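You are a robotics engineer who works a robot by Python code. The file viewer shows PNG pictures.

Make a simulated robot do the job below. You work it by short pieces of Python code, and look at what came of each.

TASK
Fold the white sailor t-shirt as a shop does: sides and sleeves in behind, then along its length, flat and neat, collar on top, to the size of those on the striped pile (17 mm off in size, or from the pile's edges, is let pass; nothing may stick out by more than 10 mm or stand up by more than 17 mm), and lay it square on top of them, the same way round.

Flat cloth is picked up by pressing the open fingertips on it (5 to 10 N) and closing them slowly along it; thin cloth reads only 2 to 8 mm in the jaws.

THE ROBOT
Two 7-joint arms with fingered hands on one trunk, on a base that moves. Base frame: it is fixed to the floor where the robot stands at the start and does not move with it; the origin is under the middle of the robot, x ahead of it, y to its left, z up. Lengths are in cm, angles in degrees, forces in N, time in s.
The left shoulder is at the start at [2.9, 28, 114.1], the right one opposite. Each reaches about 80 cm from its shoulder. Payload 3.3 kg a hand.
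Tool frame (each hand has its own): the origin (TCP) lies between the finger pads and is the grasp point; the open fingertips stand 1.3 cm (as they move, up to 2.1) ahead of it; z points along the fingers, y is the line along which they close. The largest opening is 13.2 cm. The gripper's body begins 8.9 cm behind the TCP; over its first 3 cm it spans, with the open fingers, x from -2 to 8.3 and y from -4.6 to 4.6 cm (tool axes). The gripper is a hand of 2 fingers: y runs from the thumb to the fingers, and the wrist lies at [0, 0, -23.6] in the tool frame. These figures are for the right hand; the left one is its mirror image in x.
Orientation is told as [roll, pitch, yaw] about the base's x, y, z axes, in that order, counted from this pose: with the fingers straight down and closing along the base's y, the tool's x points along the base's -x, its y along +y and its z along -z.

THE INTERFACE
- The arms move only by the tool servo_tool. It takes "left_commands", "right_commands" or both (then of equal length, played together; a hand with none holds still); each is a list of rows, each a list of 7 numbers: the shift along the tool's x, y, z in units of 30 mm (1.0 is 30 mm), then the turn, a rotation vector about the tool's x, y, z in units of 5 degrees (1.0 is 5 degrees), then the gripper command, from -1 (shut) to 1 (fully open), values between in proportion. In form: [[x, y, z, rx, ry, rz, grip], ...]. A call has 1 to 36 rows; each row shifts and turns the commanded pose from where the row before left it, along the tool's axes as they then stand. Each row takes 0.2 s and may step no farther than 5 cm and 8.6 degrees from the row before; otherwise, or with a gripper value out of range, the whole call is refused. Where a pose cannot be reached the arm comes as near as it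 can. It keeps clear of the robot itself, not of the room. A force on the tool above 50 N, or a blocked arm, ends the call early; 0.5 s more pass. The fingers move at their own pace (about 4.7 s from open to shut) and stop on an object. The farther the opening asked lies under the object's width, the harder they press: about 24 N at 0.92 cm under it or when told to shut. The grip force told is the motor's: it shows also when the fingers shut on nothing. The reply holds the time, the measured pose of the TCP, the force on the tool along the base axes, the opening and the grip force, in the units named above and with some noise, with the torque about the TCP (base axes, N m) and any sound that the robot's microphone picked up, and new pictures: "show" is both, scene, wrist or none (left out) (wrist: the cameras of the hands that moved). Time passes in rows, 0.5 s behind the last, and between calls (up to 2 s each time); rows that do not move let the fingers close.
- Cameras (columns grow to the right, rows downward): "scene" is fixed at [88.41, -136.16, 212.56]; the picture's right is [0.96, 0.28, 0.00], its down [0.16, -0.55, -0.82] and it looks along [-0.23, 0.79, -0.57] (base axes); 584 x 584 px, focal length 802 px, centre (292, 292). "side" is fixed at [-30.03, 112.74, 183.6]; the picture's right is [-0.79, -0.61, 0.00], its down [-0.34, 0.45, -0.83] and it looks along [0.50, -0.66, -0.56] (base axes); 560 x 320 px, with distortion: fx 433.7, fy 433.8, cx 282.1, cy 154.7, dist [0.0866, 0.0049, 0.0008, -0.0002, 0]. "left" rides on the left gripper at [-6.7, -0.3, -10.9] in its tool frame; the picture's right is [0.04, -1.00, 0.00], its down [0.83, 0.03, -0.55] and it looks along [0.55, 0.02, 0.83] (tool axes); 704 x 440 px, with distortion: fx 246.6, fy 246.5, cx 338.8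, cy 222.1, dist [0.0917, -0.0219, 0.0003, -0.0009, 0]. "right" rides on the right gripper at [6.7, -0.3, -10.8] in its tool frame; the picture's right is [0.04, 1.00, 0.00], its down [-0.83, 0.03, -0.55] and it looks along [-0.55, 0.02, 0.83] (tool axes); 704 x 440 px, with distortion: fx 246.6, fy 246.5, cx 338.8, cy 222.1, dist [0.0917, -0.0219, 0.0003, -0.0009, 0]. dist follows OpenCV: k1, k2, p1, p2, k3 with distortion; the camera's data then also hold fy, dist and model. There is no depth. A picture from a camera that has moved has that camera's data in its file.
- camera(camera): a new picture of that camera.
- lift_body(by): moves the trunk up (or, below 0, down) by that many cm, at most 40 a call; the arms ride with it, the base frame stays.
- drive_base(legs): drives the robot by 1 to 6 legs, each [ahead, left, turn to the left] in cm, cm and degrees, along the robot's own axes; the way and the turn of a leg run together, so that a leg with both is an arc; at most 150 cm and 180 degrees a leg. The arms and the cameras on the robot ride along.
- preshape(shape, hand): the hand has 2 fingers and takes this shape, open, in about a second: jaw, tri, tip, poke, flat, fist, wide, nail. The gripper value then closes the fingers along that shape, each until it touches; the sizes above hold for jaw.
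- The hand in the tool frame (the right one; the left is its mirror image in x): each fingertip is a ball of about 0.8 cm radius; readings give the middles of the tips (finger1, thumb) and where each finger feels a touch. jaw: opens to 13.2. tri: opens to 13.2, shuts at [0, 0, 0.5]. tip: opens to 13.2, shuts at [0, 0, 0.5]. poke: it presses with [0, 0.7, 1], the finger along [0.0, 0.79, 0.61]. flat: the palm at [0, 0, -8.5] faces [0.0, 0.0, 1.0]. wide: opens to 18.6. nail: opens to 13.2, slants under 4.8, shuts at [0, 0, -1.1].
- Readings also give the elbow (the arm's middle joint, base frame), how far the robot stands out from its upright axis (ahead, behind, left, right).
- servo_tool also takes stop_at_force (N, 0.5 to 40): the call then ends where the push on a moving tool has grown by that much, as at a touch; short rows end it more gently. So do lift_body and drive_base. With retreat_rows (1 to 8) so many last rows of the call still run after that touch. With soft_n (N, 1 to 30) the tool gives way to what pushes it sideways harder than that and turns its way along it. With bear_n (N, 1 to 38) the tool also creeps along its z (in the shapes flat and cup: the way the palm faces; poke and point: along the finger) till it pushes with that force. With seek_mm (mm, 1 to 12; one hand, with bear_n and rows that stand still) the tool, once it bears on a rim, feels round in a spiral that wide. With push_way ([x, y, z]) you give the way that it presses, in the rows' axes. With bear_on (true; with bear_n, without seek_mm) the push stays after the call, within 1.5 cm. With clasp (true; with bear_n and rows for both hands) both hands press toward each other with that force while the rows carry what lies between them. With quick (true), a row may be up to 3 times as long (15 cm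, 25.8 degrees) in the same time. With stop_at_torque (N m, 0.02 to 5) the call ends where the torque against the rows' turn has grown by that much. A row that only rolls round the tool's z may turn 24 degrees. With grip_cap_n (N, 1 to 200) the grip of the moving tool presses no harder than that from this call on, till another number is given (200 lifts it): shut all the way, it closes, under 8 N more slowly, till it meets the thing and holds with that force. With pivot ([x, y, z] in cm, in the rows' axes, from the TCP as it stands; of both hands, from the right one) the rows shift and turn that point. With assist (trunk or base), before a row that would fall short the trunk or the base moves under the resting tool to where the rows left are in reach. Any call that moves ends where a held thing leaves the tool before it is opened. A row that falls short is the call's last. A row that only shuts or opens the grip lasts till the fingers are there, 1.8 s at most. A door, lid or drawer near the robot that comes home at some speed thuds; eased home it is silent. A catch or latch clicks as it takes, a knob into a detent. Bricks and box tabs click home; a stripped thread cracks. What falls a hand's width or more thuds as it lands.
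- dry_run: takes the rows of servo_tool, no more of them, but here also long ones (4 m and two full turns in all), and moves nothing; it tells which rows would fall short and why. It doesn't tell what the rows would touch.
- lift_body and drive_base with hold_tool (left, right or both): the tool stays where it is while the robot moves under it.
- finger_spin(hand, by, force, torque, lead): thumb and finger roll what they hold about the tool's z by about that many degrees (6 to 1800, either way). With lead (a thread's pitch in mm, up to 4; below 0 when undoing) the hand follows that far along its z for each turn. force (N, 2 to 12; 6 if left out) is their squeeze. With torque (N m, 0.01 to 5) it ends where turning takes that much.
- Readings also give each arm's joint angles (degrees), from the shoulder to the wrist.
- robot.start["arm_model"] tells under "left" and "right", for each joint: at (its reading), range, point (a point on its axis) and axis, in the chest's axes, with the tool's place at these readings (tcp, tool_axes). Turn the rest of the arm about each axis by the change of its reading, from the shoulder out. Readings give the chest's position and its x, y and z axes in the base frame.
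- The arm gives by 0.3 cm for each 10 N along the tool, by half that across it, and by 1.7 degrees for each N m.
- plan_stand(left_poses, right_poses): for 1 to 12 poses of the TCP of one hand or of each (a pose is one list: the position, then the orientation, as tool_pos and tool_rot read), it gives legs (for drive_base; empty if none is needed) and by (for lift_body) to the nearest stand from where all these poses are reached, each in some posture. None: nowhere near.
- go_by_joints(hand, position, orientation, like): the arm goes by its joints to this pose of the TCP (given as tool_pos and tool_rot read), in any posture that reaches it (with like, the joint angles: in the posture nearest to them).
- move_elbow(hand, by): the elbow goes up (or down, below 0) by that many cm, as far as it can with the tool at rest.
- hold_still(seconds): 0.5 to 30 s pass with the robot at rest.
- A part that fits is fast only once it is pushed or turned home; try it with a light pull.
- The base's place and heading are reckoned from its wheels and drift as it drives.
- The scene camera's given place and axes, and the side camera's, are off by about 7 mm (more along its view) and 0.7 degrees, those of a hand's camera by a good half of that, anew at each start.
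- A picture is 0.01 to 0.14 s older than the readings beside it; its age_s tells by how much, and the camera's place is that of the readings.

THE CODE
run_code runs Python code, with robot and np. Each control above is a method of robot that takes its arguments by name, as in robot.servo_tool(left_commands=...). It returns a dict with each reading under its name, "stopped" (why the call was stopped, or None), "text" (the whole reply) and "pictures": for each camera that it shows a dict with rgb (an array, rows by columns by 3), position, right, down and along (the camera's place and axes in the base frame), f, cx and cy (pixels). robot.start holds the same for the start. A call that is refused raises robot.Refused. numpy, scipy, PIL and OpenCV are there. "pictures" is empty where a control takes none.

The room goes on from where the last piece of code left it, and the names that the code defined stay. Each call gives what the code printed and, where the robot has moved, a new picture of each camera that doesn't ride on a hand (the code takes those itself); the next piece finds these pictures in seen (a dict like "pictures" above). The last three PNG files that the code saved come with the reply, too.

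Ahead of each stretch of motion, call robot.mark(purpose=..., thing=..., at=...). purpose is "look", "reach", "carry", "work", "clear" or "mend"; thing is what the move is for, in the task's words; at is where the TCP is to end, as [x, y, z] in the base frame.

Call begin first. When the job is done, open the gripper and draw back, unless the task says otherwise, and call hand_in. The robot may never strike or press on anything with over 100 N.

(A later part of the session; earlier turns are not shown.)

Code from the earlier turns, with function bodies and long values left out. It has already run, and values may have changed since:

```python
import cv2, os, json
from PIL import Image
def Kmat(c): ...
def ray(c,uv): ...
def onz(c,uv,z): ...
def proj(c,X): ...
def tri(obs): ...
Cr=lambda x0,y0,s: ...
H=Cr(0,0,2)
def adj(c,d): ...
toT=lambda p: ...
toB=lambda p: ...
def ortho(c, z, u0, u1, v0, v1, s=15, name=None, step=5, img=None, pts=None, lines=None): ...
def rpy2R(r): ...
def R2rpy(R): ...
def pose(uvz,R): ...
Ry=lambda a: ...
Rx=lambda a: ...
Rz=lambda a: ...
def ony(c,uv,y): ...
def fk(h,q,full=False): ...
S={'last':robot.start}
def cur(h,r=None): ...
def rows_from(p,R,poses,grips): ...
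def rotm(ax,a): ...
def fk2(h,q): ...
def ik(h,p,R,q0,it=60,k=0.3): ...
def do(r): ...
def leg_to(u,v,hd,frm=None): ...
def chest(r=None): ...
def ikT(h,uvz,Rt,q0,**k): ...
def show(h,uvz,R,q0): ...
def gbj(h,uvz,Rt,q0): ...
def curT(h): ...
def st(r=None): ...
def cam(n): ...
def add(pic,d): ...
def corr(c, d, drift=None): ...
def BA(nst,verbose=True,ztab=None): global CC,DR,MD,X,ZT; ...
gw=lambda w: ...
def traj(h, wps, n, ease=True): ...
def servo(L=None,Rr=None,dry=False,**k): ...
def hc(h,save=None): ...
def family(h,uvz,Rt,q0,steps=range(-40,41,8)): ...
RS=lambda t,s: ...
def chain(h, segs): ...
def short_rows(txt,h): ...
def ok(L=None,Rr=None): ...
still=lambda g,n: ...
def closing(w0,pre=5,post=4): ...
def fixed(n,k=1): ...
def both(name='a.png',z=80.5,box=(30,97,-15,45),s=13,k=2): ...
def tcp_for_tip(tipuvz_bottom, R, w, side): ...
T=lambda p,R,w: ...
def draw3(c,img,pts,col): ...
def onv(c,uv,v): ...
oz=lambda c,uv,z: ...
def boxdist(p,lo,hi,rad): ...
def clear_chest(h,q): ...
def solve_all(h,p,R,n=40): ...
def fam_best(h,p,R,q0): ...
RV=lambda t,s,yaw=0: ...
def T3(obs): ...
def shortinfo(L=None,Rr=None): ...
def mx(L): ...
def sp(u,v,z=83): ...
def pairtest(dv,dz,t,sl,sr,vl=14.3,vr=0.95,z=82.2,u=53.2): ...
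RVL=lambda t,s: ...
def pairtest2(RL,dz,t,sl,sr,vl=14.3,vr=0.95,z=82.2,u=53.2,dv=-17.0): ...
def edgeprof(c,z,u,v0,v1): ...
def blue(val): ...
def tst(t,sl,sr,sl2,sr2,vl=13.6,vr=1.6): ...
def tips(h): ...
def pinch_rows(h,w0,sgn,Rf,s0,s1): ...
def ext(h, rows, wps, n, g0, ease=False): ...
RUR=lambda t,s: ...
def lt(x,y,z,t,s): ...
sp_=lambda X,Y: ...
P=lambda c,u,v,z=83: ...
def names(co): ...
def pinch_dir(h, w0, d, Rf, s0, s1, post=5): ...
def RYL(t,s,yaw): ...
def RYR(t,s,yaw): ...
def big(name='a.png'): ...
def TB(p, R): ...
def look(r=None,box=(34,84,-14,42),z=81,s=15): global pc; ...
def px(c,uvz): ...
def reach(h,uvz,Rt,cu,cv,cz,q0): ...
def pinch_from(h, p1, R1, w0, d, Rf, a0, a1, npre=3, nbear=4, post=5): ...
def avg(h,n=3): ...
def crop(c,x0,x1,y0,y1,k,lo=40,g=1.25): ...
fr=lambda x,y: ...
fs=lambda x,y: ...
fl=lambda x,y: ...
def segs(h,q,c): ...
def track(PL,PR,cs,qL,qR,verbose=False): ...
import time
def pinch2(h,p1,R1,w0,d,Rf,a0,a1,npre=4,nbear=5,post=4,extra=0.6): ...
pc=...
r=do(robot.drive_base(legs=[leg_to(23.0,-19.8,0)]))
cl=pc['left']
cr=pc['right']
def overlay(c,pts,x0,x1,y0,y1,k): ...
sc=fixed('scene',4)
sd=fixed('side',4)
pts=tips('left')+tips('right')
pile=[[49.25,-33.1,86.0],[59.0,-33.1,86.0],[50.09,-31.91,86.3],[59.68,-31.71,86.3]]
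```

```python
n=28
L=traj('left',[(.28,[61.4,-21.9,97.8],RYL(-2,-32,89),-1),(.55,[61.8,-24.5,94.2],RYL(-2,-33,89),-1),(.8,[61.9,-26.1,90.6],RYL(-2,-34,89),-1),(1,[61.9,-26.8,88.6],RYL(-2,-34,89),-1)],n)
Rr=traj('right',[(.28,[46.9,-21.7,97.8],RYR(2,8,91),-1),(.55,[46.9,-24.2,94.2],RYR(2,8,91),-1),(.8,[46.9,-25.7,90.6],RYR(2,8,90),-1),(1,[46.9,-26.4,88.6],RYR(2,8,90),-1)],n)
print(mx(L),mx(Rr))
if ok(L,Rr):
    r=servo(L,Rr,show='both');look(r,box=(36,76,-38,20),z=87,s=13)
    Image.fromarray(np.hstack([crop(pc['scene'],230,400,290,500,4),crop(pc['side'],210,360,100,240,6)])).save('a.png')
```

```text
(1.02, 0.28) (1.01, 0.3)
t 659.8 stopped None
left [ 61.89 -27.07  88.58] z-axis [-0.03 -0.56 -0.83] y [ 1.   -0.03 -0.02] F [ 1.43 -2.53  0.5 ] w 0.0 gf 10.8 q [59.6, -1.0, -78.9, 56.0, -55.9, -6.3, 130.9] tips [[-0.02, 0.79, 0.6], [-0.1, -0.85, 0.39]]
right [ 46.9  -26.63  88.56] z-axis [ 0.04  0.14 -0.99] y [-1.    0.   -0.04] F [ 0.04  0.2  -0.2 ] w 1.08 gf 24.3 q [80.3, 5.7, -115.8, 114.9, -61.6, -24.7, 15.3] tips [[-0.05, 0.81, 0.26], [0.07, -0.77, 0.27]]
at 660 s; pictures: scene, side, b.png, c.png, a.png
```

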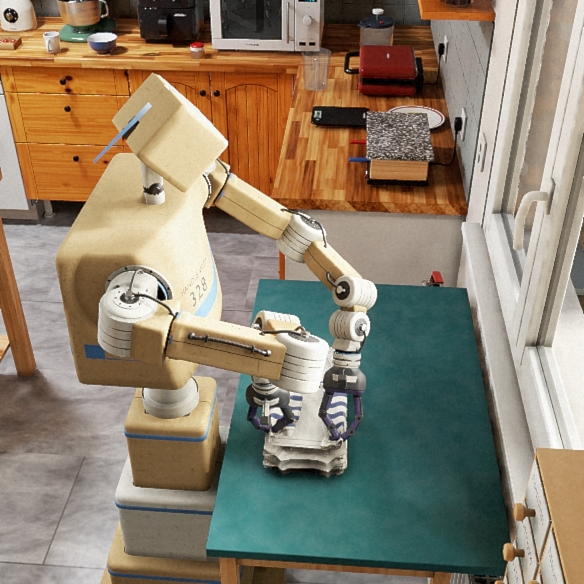

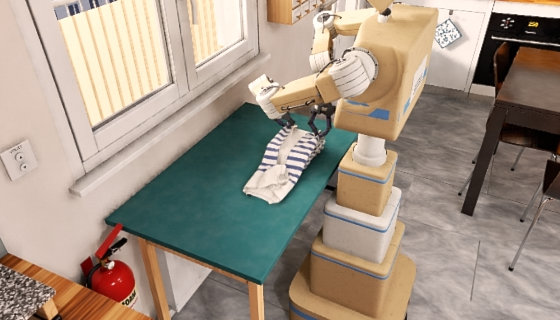

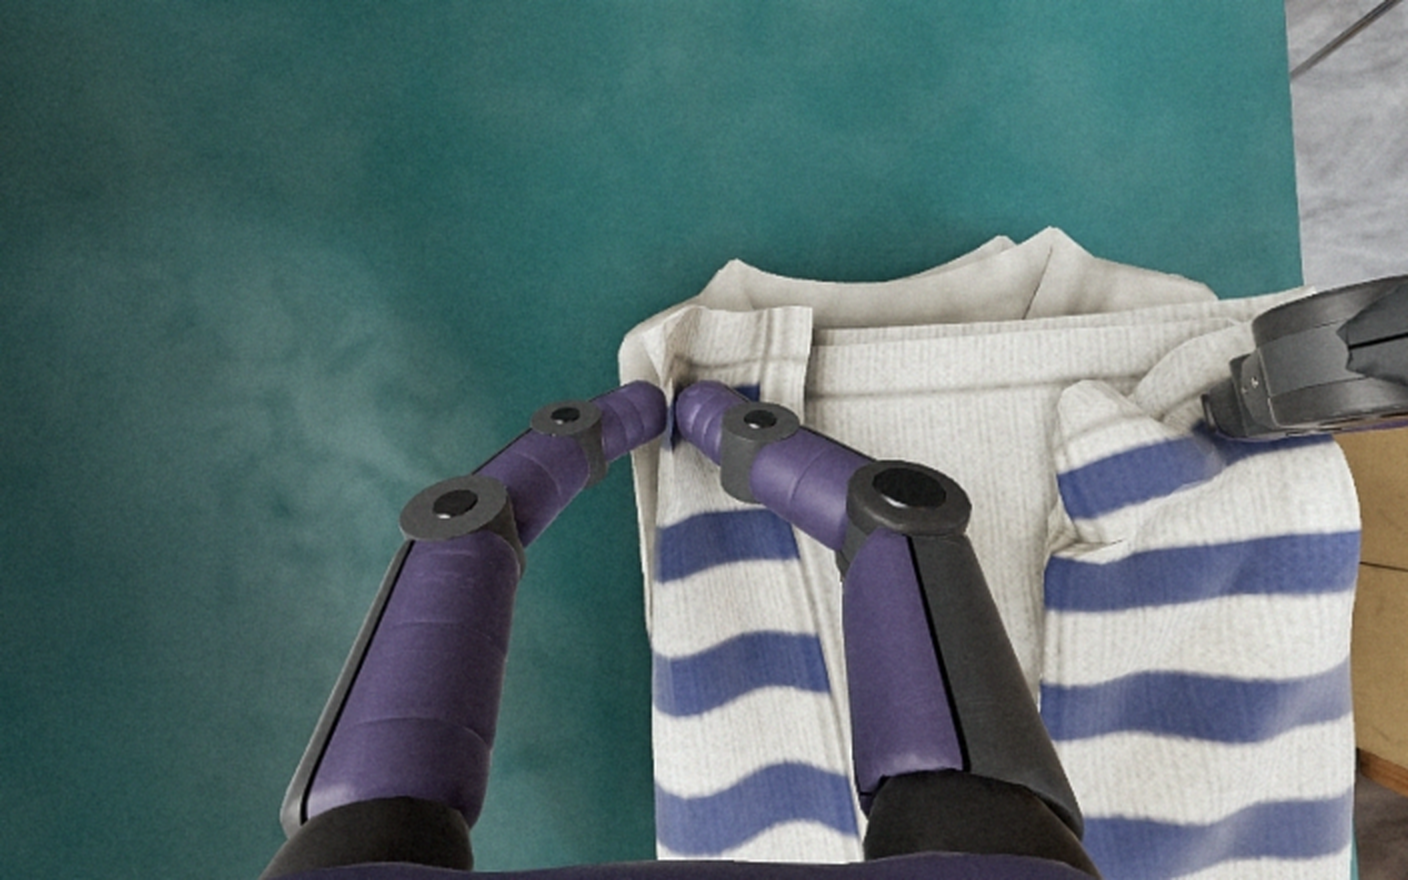

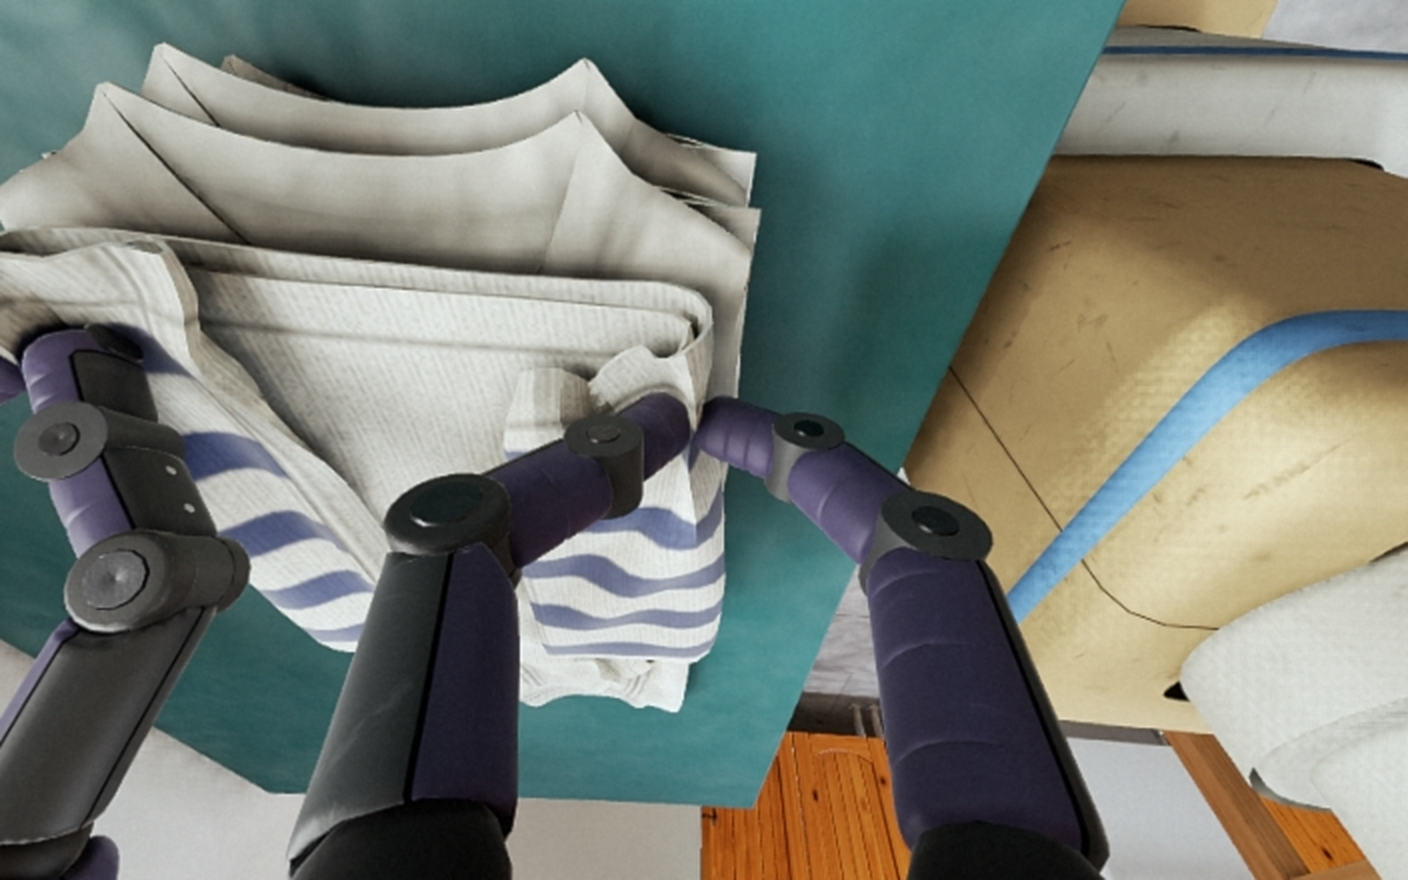

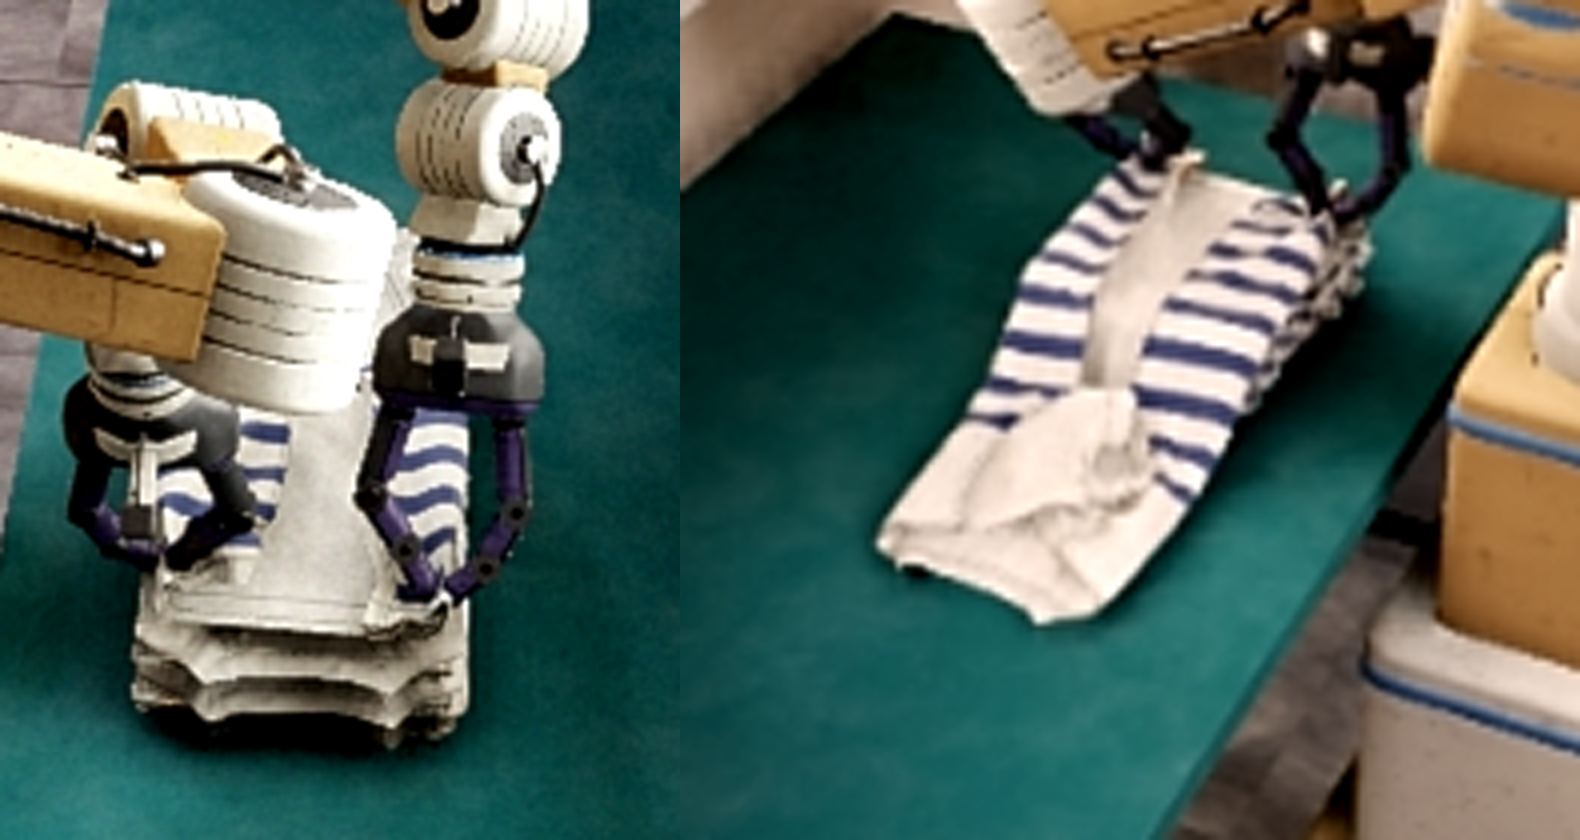

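```python
cl=pc['left'];cr=pc['right']
print('pile far collar',T3([(cl,H(736,260)),(cr,H(103,83))]))
print('pile near collar',T3([(cl,H(1053,227)),(cr,H(578,112))]))
print('2nd near collar',T3([(cl,H(1001,236)),(cr,H(585,58))]))
print('far flap seam corner',T3([(cl,H(812,308)),(cr,H(165,250))]))
print('near hem corner',T3([(cl,H(1312,288)),(cr,H(705,300))]))
print('near flap corner',T3([(cl,H(1070,385)),(cr,H(520,372))]))
for z in(85.5,86.3,87):
    print(z,'hem mid L',oz(cl,H(950,322),z),'R',oz(cr,H(430,267),z),' near sh',oz(cr,H(750,250),z),'far sh',oz(cl,H(620,345),z))
Image.fromarray(np.hstack([ortho(cl,86.6,42,68,-36,-10,28,step=2),ortho(cr,86.6,42,68,-36,-10,28,step=2)])).save('a.png')
sd=fixed('side',4)
Image.fromarray(np.hstack([ortho(sd,81.0,40,70,-14,22,20,step=2),ortho(sd,87.5,40,70,-36,0,20,step=2)])).save('b.png')
```

```text
pile far collar (array([ 59.58, -32.34,  85.23]), [0.08, 0.08])
pile near collar (array([ 49.66, -32.56,  85.19]), [0.07, 0.07])
2nd near collar (array([ 49.8 , -33.25,  83.03]), [0.09, 0.09])
far flap seam corner (array([ 57.97, -29.95,  87.78]), [0.07, 0.07])
near hem corner (array([ 46.49, -29.57,  88.33]), [0.45, 0.45])
near flap corner (array([ 51.28, -27.37,  87.62]), [0.05, 0.05])
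85.5 hem mid L [ 53.03 -29.72  85.5 ] R [ 53.88 -29.09  85.5 ]  near sh [ 45.58 -30.05  85.5 ] far sh [ 63.45 -29.71  85.5 ]
86.3 hem mid L [ 53.48 -29.55  86.3 ] R [ 53.45 -29.44  86.3 ]  near sh [ 45.67 -30.34  86.3 ] far sh [ 63.37 -29.54  86.3 ]
87 hem mid L [ 53.87 -29.4   87.  ] R [ 53.08 -29.75  87.  ]  near sh [ 45.75 -30.6   87.  ] far sh [ 63.3  -29.38  87.  ]
at 660 s; pictures: a.png, b.png
```

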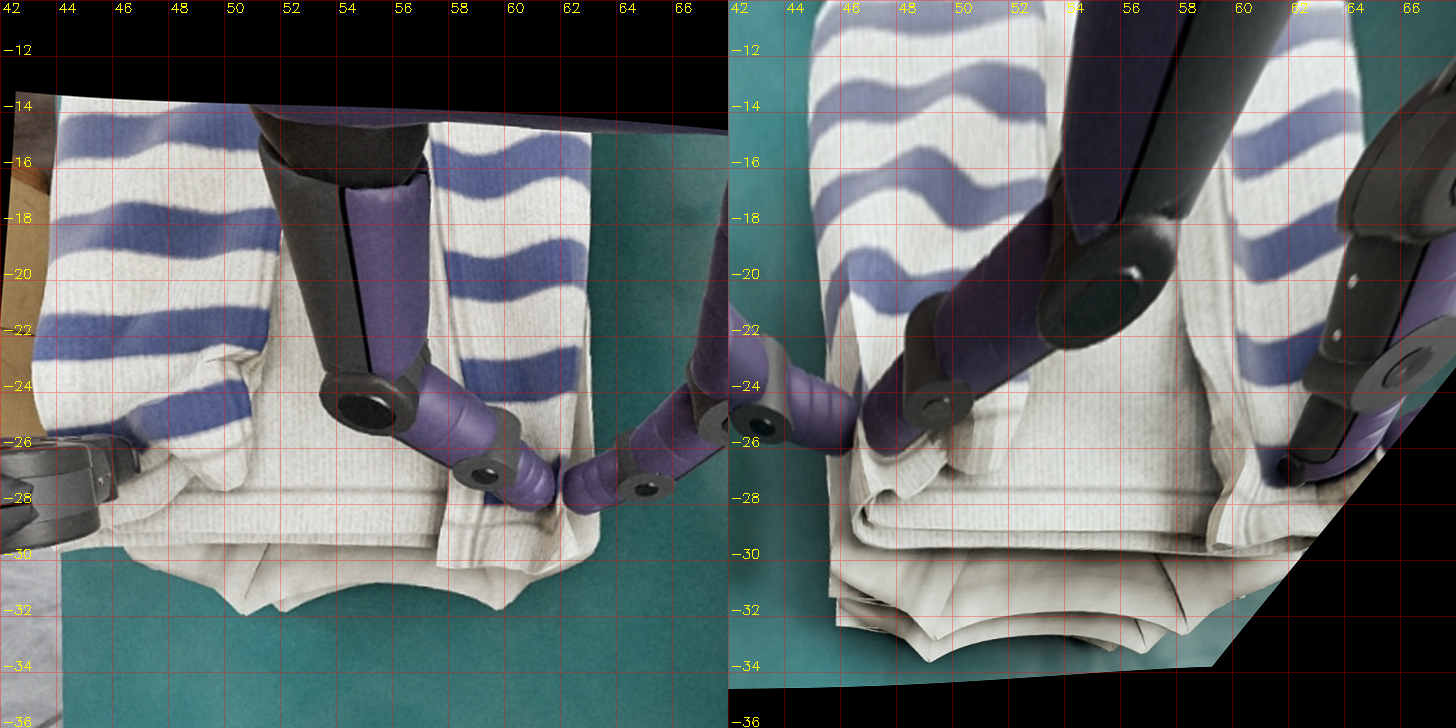

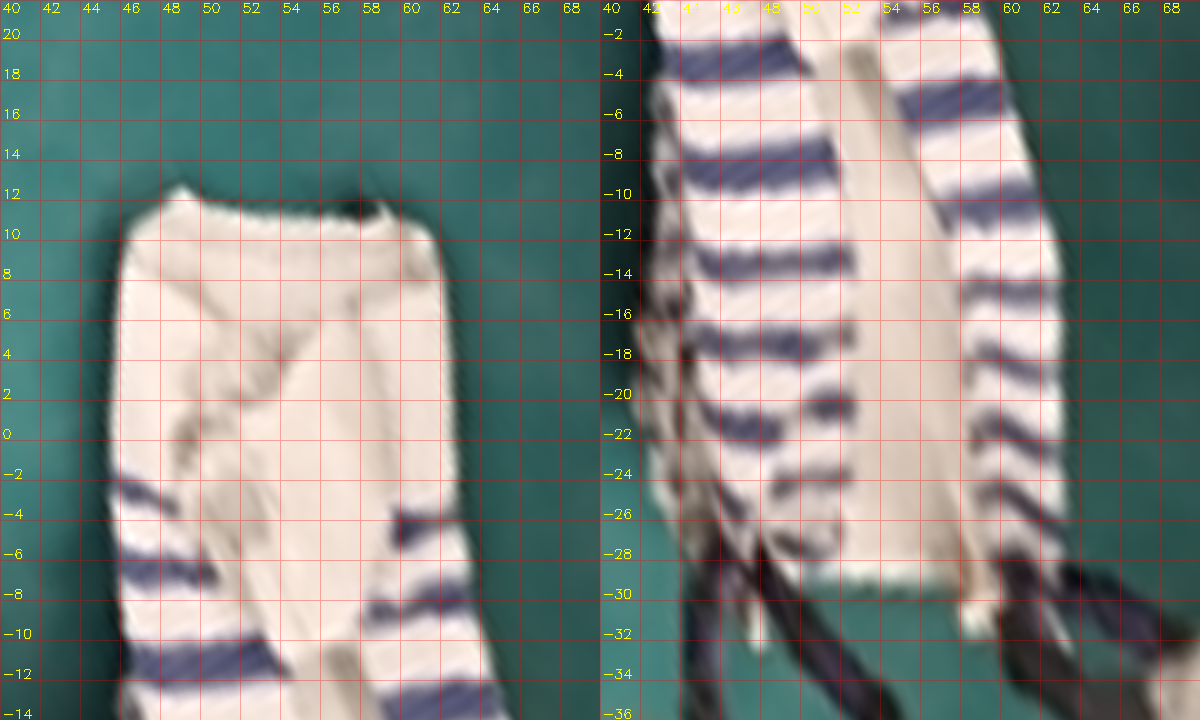

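```python
RLe=RYL(-2,-34,89);RRe=RYR(2,8,90)
L=traj('left',[(1,[62.0,-27.45,87.9],RLe,-1)],4,ease=False)
Rr=traj('right',[(1,[46.7,-27.25,87.9],RRe,-1)],4,ease=False)
L=ext('left',L,[(.6,[63.2,-27.4,88.1],RLe,gw(2.4)),(1,[64.6,-27.3,88.8],RLe,gw(2.5))],9,-1)
Rr=ext('right',Rr,[(.6,[45.5,-27.2,88.1],RRe,gw(2.4)),(1,[44.1,-27.1,88.8],RRe,gw(2.5))],9,-1)
L=ext('left',L,[(.45,[64.8,-26.5,91],RYL(-2,-32,89),gw(2.5)),(1,[63,-22,94],RYL(-2,-30,88),gw(2.5))],9,gw(2.5),ease=True)
Rr=ext('right',Rr,[(.45,[44,-27,91],RRe,gw(2.5)),(1,[46.5,-26,93],RRe,gw(2.5))],9,gw(2.5),ease=True)
print(mx(L),mx(Rr))
if ok(L,Rr):
    r=servo(L,Rr,show='both');look(r,box=(36,76,-38,20),z=87,s=13)
    Image.fromarray(np.hstack([crop(pc['scene'],230,400,290,500,4),crop(pc['side'],210,360,100,240,6)])).save('a.png')
```

```text
(1.58, 0.7) (0.95, 0.06)
t 664.8 stopped None
left [ 63.09 -21.89  94.02] z-axis [-0.04 -0.5  -0.87] y [ 1.   -0.05 -0.01] F [ 1.35 -2.92  1.2 ] w 2.55 gf 0.0 q [66.1, 7.0, -75.4, 69.0, -67.1, -7.4, 139.0] tips [[0.01, 2.07, 0.5], [0.0, -2.1, 0.51]]
right [ 46.47 -25.99  93.01] z-axis [ 0.04  0.14 -0.99] y [-1.    0.   -0.04] F [-0.1   0.02 -0.3 ] w 2.58 gf 0.0 q [85.9, 4.4, -110.8, 121.4, -67.2, -20.1, 24.2] tips [[0.06, 2.11, 0.45], [0.02, -2.11, 0.49]]
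at 665 s; pictures: scene, side, b.png, c.png, a.png
```

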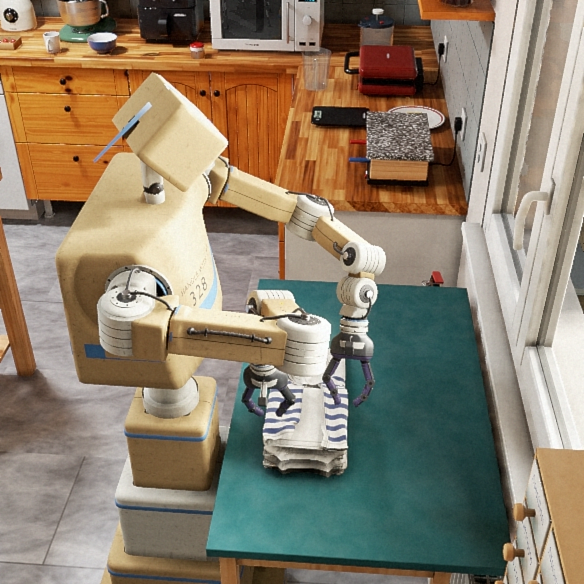

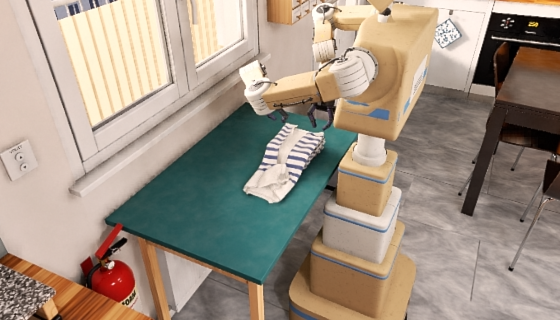

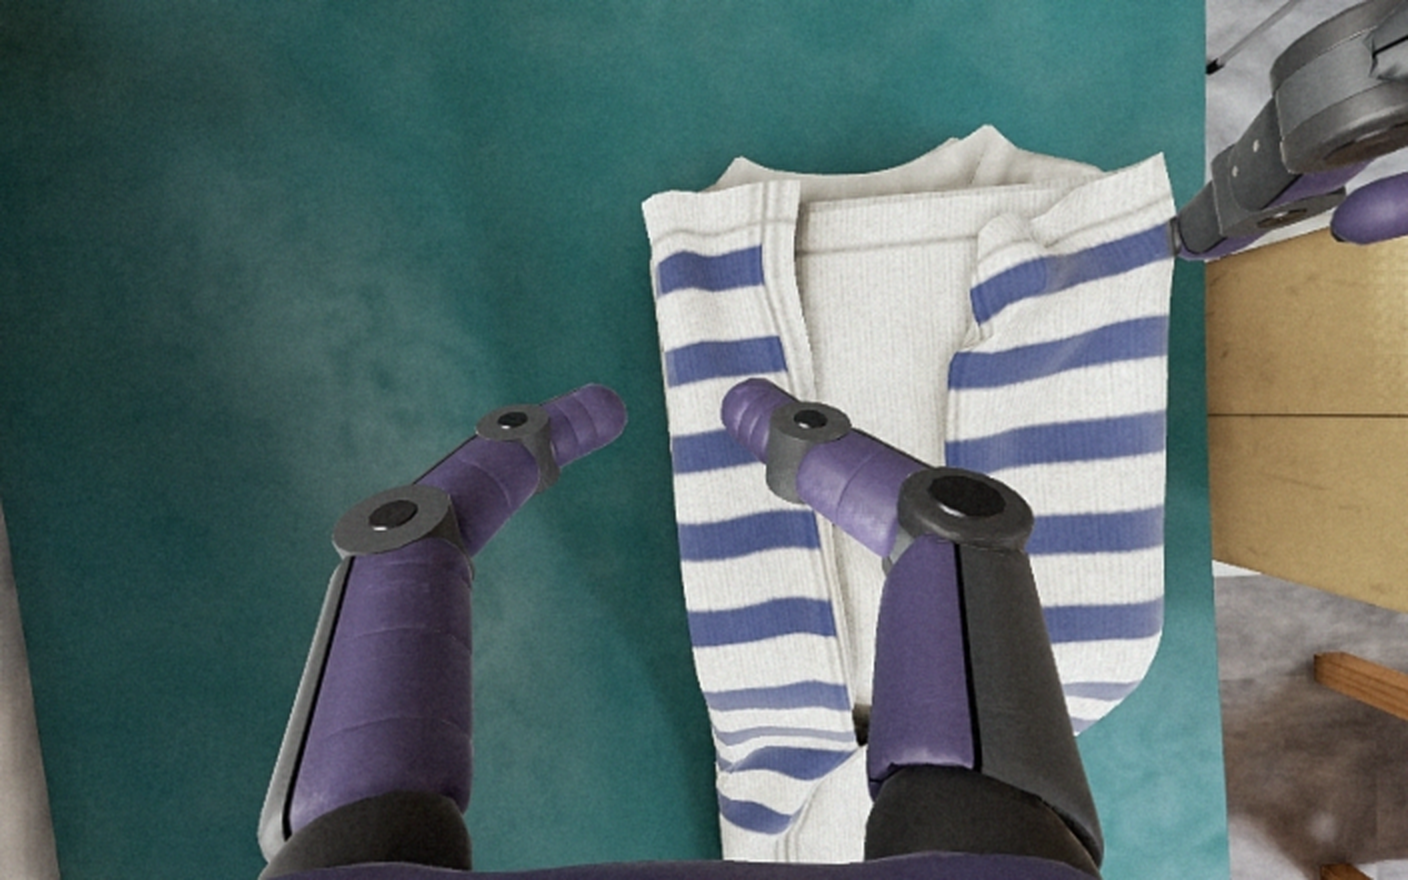

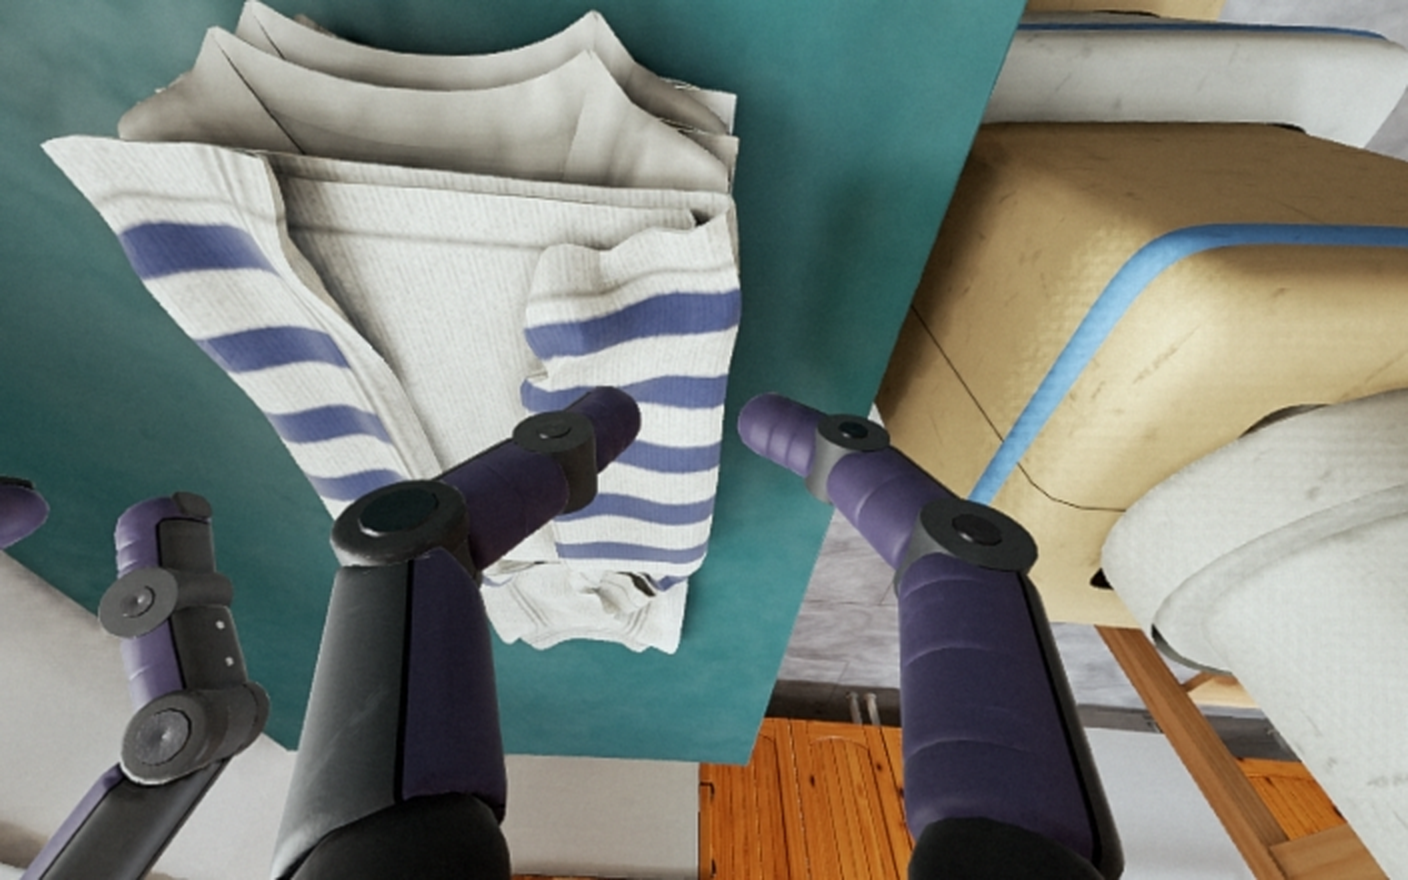

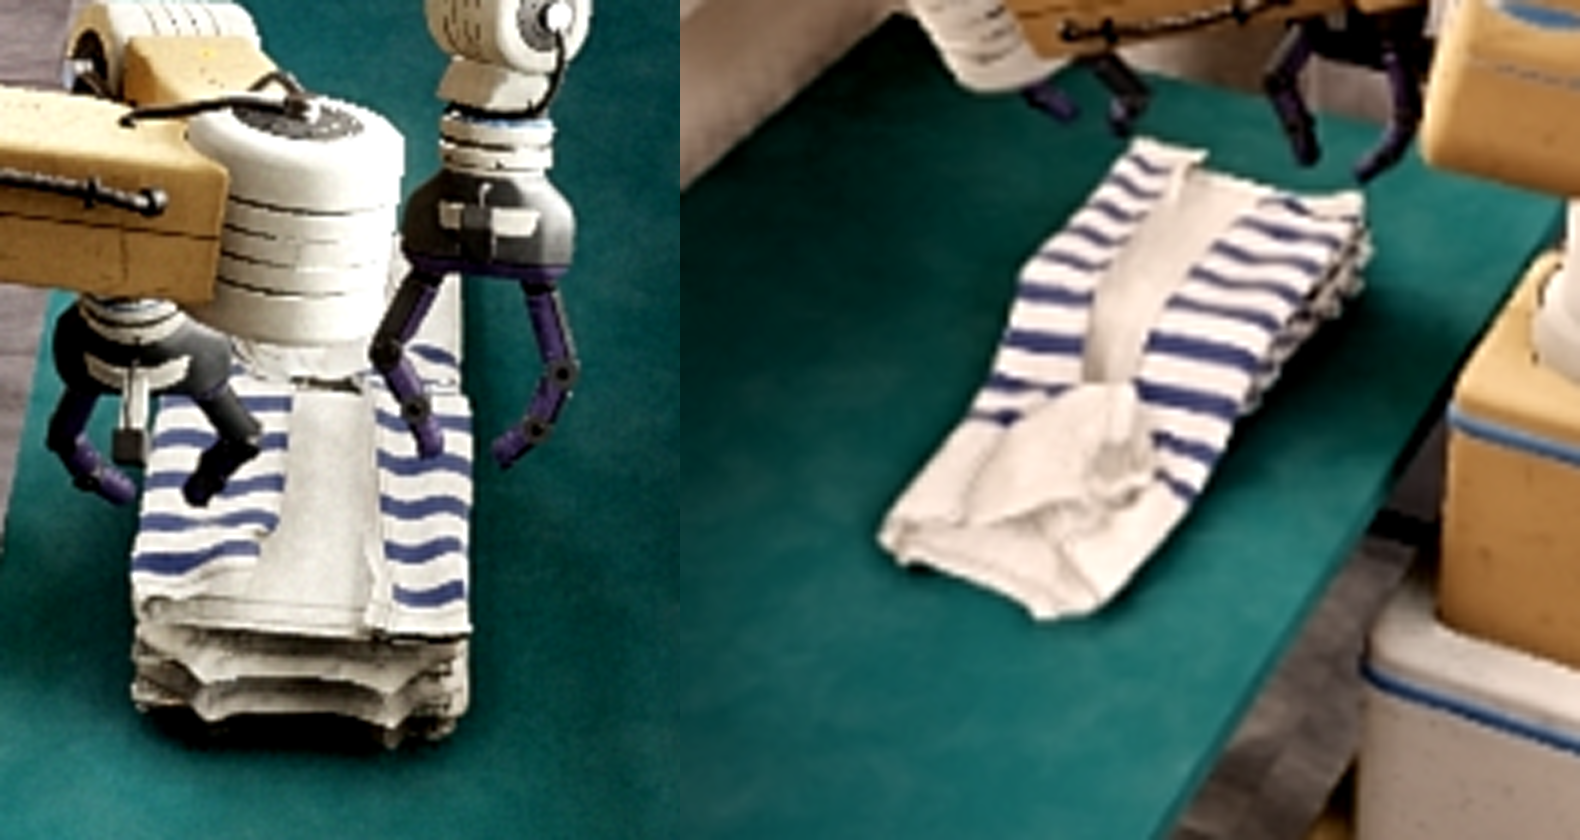

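```python
cl=pc['left'];cr=pc['right']
for n_,a,b in[('far hem corner',(641,203),(41,145)),('far seam corner',(799,180),(266,156)),('near hem corner',(1163,152),(733,200)),('near curl',(1005,213),(560,243)),('far stripe1 in',(764,287),(280,275)),('far stripe1 out',(660,293),(143,279)),('far stripe2 in',(786,370),(350,366)),('near stripe1 in',(978,323),(538,358)),('near stripe1 out',(1171,252),(738,327)),('near stripe2 out',(1168,345),(727,403)),('near stripe2 in',(948,388),(522,405)),('near stripe3 out',(1167,445),(720,468)),('near stripe4 out',(1165,548),(712,522)),('near stripe5 out',(1161,636),(705,562)),('pile far collar',(740,157),(212,27)),('pile near collar',(989,124),(590,48))]:
    print(n_,T3([(cl,H(*a)),(cr,H(*b))]))
sd=fixed('side',4)
Image.fromarray(np.hstack([ortho(cl,87.3,42,68,-36,-2,24,step=2),ortho(sd,81.0,42,68,-14,20,24,step=2)])).save('a.png')
```

```text
far hem corner (array([ 63.75, -29.89,  87.65]), [0.04, 0.04])
far seam corner (array([ 57.92, -30.13,  87.81]), [0.02, 0.02])
near hem corner (array([ 45.48, -29.81,  87.76]), [0.12, 0.12])
near curl (array([ 50.56, -28.37,  87.56]), [0.05, 0.05])
far stripe1 in (array([ 59.4 , -26.64,  87.54]), [0.12, 0.12])
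far stripe1 out (array([ 63.27, -26.5 ,  87.99]), [0.02, 0.02])
far stripe2 in (array([ 58.71, -23.41,  87.53]), [0.05, 0.05])
near stripe1 in (array([ 51.77, -24.49,  87.89]), [0.06, 0.06])
near stripe1 out (array([ 45.02, -26.23,  87.83]), [0.11, 0.11])
near stripe2 out (array([ 45.03, -23.01,  87.72]), [0.09, 0.09])
near stripe2 in (array([ 52.79, -22.21,  87.7 ]), [0.05, 0.05])
near stripe3 out (array([ 44.94, -19.37,  87.52]), [0.07, 0.07])
near stripe4 out (array([ 44.94, -15.45,  87.3 ]), [0.04, 0.04])
near stripe5 out (array([ 45.04, -11.97,  87.14]), [0.07, 0.07])
pile far collar (array([ 59.63, -32.38,  85.23]), [0.07, 0.07])
pile near collar (array([ 49.64, -32.63,  85.2 ]), [0.07, 0.07])
at 665 s; pictures: a.png
```

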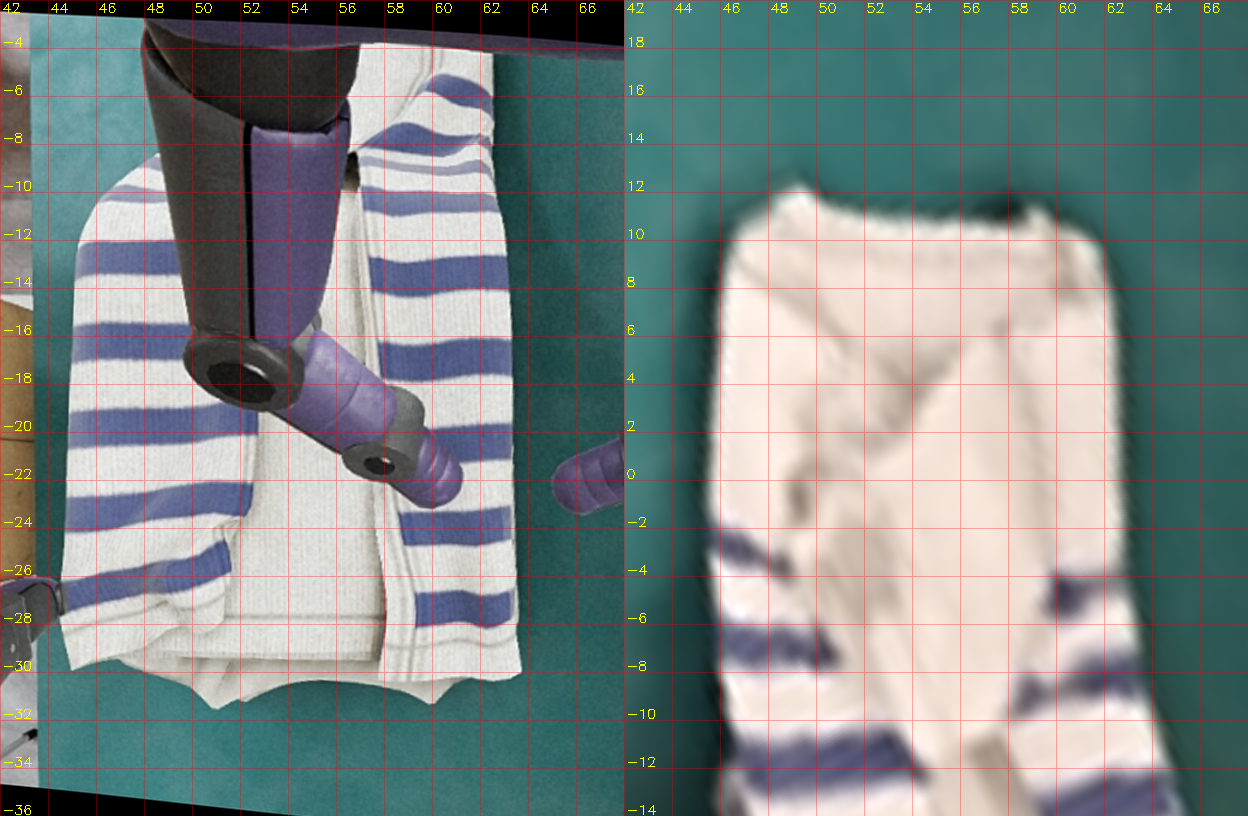

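```python
r=S['last'];qL=np.array(r['left_joint angles']);qR=np.array(r['right_joint angles'])
res=[];t0=time.time()
for which in('Lnear','Lfar'):
  uL,uR=(47.8,61.5) if which=='Lnear' else (61.5,47.8)
  for tn,tf in[(15,0),(25,10),(8,-8)]:
    tL,tR=(tn,tf) if which=='Lnear' else (tf,tn)
    for cu in(23.5,17):
      for cv0 in(8,2):
        for cz in(126,132,138):
          for b in(0,8):
            pth=[(10,81.3,cv0,cz,0,0),(6,92,cv0,cz,-8,5),(2,103,cv0,cz+b,-15,10),(-20,103,-20,cz+b,-15,10),(-26,97,-20,cz+b,-15,12),(-29.5,89.3,-20,cz+b,-12,15)]
            PL=[([uL,v,z],RYL(tL,sl,0)) for v,z,_,_,sl,sr in pth];PR=[([uR,v,z],RYR(tR,sr,0)) for v,z,_,_,sl,sr in pth]
            q0=qL.copy();q0[6]-=90;q1=qR.copy();q1[6]+=0
            o=track(PL,PR,[(cu,x[2],x[3]) for x in pth],q0,q1)[0]
            sc_=min(o[1],o[4],10*o[2]+8,10*o[5]+8,10*o[6]+8)-10*(o[0]+o[3])
            res.append((round(sc_),which,tn,tf,cu,cv0,cz,b,o))
res.sort(key=lambda a:-a[0])
for x in res[:20]:print(x)
print(time.time()-t0)
```

```text
(-13, 'Lfar', 15, 0, 23.5, 8, 126, 0, array([ 1. ,  0. , -0.5,  0.3,  0. , -0.4,  1.9]))
(-19, 'Lfar', 25, 10, 23.5, 2, 132, 8, array([ 0. ,  0.6, -1.7,  0. ,  5.2, -2.7,  2. ]))
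(-27, 'Lfar', 25, 10, 23.5, 8, 132, 8, array([ 0. ,  0.6, -1.7,  0. ,  1.7, -3.5,  2. ]))
(-28, 'Lfar', 25, 10, 23.5, 2, 138, 0, array([ 0. ,  1.4, -1.3,  0. ,  3.1, -3.6,  2. ]))
(-31, 'Lfar', 25, 10, 23.5, 8, 138, 0, array([ 0. ,  1.4, -1.3,  0. ,  3. , -3.9,  2. ]))
(-33, 'Lnear', 25, 10, 23.5, 8, 138, 8, array([ 0. , 12.3, -2.2,  0. ,  1.7, -4.1,  2. ]))
(-39, 'Lnear', 25, 10, 23.5, 8, 132, 8, array([ 2.2,  0. , -2.5,  0. ,  3.6, -0.5,  1.5]))
(-49, 'Lnear', 25, 10, 23.5, 8, 138, 0, array([ 0. ,  8.7, -3.1,  0. ,  1.7, -5.7,  2. ]))
(-50, 'Lnear', 15, 0, 23.5, 8, 126, 8, array([ 0. ,  3.5, -0.6,  5. ,  0. , -0.3,  2.4]))
(-54, 'Lfar', 25, 10, 17, 8, 126, 0, array([ 5.4,  0. , -0.5,  0. ,  1.8, -0.2,  2. ]))
(-55, 'Lfar', 15, 0, 23.5, 8, 132, 0, array([ 5.5,  0. , -0.8,  0. ,  5.7, -0.2,  2.1]))
(-63, 'Lnear', 25, 10, 23.5, 8, 126, 8, array([ 3.5,  0. , -3.6,  0. ,  4.4,  0.4,  0.9]))
(-63, 'Lnear', 25, 10, 23.5, 8, 132, 0, array([ 3.2,  0. , -3.9,  0. ,  3.6, -0.5,  1.5]))
(-67, 'Lnear', 15, 0, 23.5, 8, 126, 0, array([ 1.7,  0. , -0.5,  5. ,  0. , -0.3,  2.4]))
(-67, 'Lfar', 8, -8, 23.5, 8, 126, 0, array([ 6.7,  0. , -0.5,  0. ,  2.6,  0.2,  1.2]))
(-77, 'Lfar', 15, 0, 23.5, 8, 126, 8, array([ 7.4,  0. , -0.6,  0.3,  0. , -0.4,  1.9]))
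(-84, 'Lfar', 25, 10, 23.5, 8, 126, 8, array([ 0. ,  3. , -0.5,  5.3,  0. , -3.9,  0.2]))
(-86, 'Lnear', 8, -8, 23.5, 8, 126, 0, array([ 0. ,  1.6, -0.3,  8.6,  0. , -0.1,  2.8]))
(-86, 'Lnear', 8, -8, 23.5, 8, 126, 8, array([ 0. ,  4.9, -0.2,  8.6,  0. , -0.1,  2.8]))
(-89, 'Lfar', 15, 0, 23.5, 2, 126, 0, array([ 1. ,  0. , -0.5,  7.8,  0. , -0.9,  0.3]))
22.276485443115234
at 665 s; pictures: none, as the robot has not moved
```

```python
def score(h,du,dv,dz,R,q0):
    q,e,m,_=ik(h,np.array([du,dv,dz],float),R,q0,it=50)
    return (min(m,10*clear_chest(h,q)+8) if e<.3 else -9),q
qL0=np.array([70,10,-95,80,-55,-5,60.]);qR0=np.array([85,5,-105,105,-62,-10,-70.])
print(np.round(ik('right',np.array([24,0,-42.]),RYR(10,10,0),qR,it=60)[0]),np.round(ik('left',np.array([38,0,-42.]),RYL(0,0,0),qL-[0,0,0,0,0,0,90],it=60)[0]))
qR0=ik('right',np.array([24,0,-42.]),RYR(10,10,0),qR,it=60)[0];qL0=ik('left',np.array([38,0,-42.]),RYL(0,0,0),qL-[0,0,0,0,0,0,90],it=60)[0]
dvs=[14,8,2,-4,-10];dzs=[-22,-28,-34,-40,-46,-52]
def table(h,du,R,q0):
    return np.array([[round(score(h,du,dv,dz,R,q0)[0]) for dv in dvs] for dz in dzs])
def show(lst):
    ts=[table(*a[1:]) for a in lst];print(' | '.join('%-19s'%a[0] for a in lst))
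    for i,dz in enumerate(dzs): print(' | '.join(' '.join('%3d'%x for x in t[i]) for t in ts),dz)
show([('L38 t0 s0','left',38,RYL(0,0,0),qL0),('L38 t10 s0','left',38,RYL(10,0,0),qL0),('L38 t20 s0','left',38,RYL(20,0,0),qL0),('L38 t5 s-20','left',38,RYL(5,-20,0),qL0)])
show([('L24 t0 s0','left',24.3,RYL(0,0,0),qL0),('L24 t10 s0','left',24.3,RYL(10,0,0),qL0),('L24 t-10 s0','left',24.3,RYL(-10,0,0),qL0),('L24 t5 s-20','left',24.3,RYL(5,-20,0),qL0)])
show([('R24 t0 s0','right',24.3,RYR(0,0,0),qR0),('R24 t10 s0','right',24.3,RYR(10,0,0),qR0),('R29 t15 s0','right',29,RYR(15,0,0),qR0),('R24 t10 s20','right',24.3,RYR(10,20,0),qR0)])
show([('R38 t0 s0','right',38,RYR(0,0,0),qR0),('R38 t10 s0','right',38,RYR(10,0,0),qR0),('R43 t10 s0','right',43,RYR(10,0,0),qR0),('R38 t5 s20','right',38,RYR(5,20,0),qR0)])
```

```text
[  79.   -9. -112.  108.  -69.  -30.  116.] [  81.  -18. -111.   50.  -70.    5.   71.]
L38 t0 s0           | L38 t10 s0          | L38 t20 s0          | L38 t5 s-20        
 18  19  12  -9  -9 |  18  19  15   1  -9 |  18  19  14   1  -9 |  23  24  25  25  12 -22
 18  18  12  -9  -9 |  18  19  14   2  -9 |  17  18  13   2  -9 |  23  24  25  24  12 -28
 18  18  12  -9  -9 |  18  18  14   2  -9 |  17  16  12   2  -9 |  24  25  25  24  12 -34
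 17  17  11  -9  -9 |  18  17  14   1  -9 |  16  15  13   3  -9 |  27  27  26  23  11 -40
 18  17   8  -9  -9 |  19  17  14  -2  -9 |  18  16  14   5  -9 |  31  30  29  22   8 -46
 19  18  -9  -9  -9 |  23  21  13  -9  -9 |  28  26  18   1  -9 |  37  36  30  18  -9 -52
L24 t0 s0           | L24 t10 s0          | L24 t-10 s0         | L24 t5 s-20        
  9  18  16   4  -9 |   0  11  13  -5  -9 |  19  23  18   6  -9 |  -9   2  11  22  11 -22
 10  19  14   3  -9 |   1  12   9  -9  -9 |  20  22  16   5  -9 |  -9   3  12  20  10 -28
 14  19  12   2  -9 |   6  16   7  -9  -9 |  19  20  15   3  -9 |   4   9  17  20  10 -34
 17  17  12   1  -9 |  15  14   7  -9  -9 |  18  19  14   2  -9 |  13  18  23  22  12 -40
 17  16  13   2  -9 |  14  13   9   0  -9 |  18  17  14   1  -9 |  24  27  26  24  15 -46
 18  16  14  -3  -9 |  16  14  11  -2 -37 |  18  17  13  -9  -9 |  36  38  35  27  16 -52
R24 t0 s0           | R24 t10 s0          | R29 t15 s0          | R24 t10 s20        
 -9  -9   8  19  16 |  -9  -9   5  15   8 |  -9  -9   5  16  13 |   1  12  15   4  -9 -22
 -9  -9   6  17  17 |  -9  -9   2  11   9 |  -9  -9   3  12  14 |   0  10  17   6  -9 -28
 -9  -9   5  15  19 |  -9  -9   0   9  13 |  -9  -9   1  11  16 |   0  10  20  11   3 -34
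 -9  -9   4  15  17 |  -9  -9   0   9  15 |  -9  -9   2  11  14 |   3  12  20  20  13 -40
 -9  -9   5  15  16 |  -9  -9   2  11  13 |  -9  -9   4  12  14 |   3  17  23  26  24 -46
 -9  -9   6  15  17 |  -9 -26   8  12  14 |  -9 -18  11  13  16 |  -2  20  32  41  36 -52
R38 t0 s0           | R38 t10 s0          | R43 t10 s0          | R38 t5 s20         
 -9  -9   2  16  18 |  -9  -9   6  18  19 |  -9  -9   2  15  18 |   2  16  25  25  24 -22
 -9  -9   2  16  18 |  -9  -9   5  17  19 |  -9  -9   2  15  18 |   2  16  25  25  24 -28
 -9  -9   1  15  18 |  -9  -9   5  17  18 |  -9  -9   1  15  17 |   1  15  25  25  25 -34
 -9  -9  -9  14  17 |  -9  -9   5  16  17 |  -9  -9  -9  15  17 |  -9  14  26  27  27 -40
 -9  -9  -9  12  17 |  -9  -9   4  16  18 |  -9  -9  -9  13  18 |  -9  12  25  30  31 -46
 -9  -9  -9   6  18 |  -9  -9   2  16  21 |  -9  -9  -9   8  23 |  -9   5  21  33  37 -52
at 665 s; pictures: none, as the robot has not moved
```

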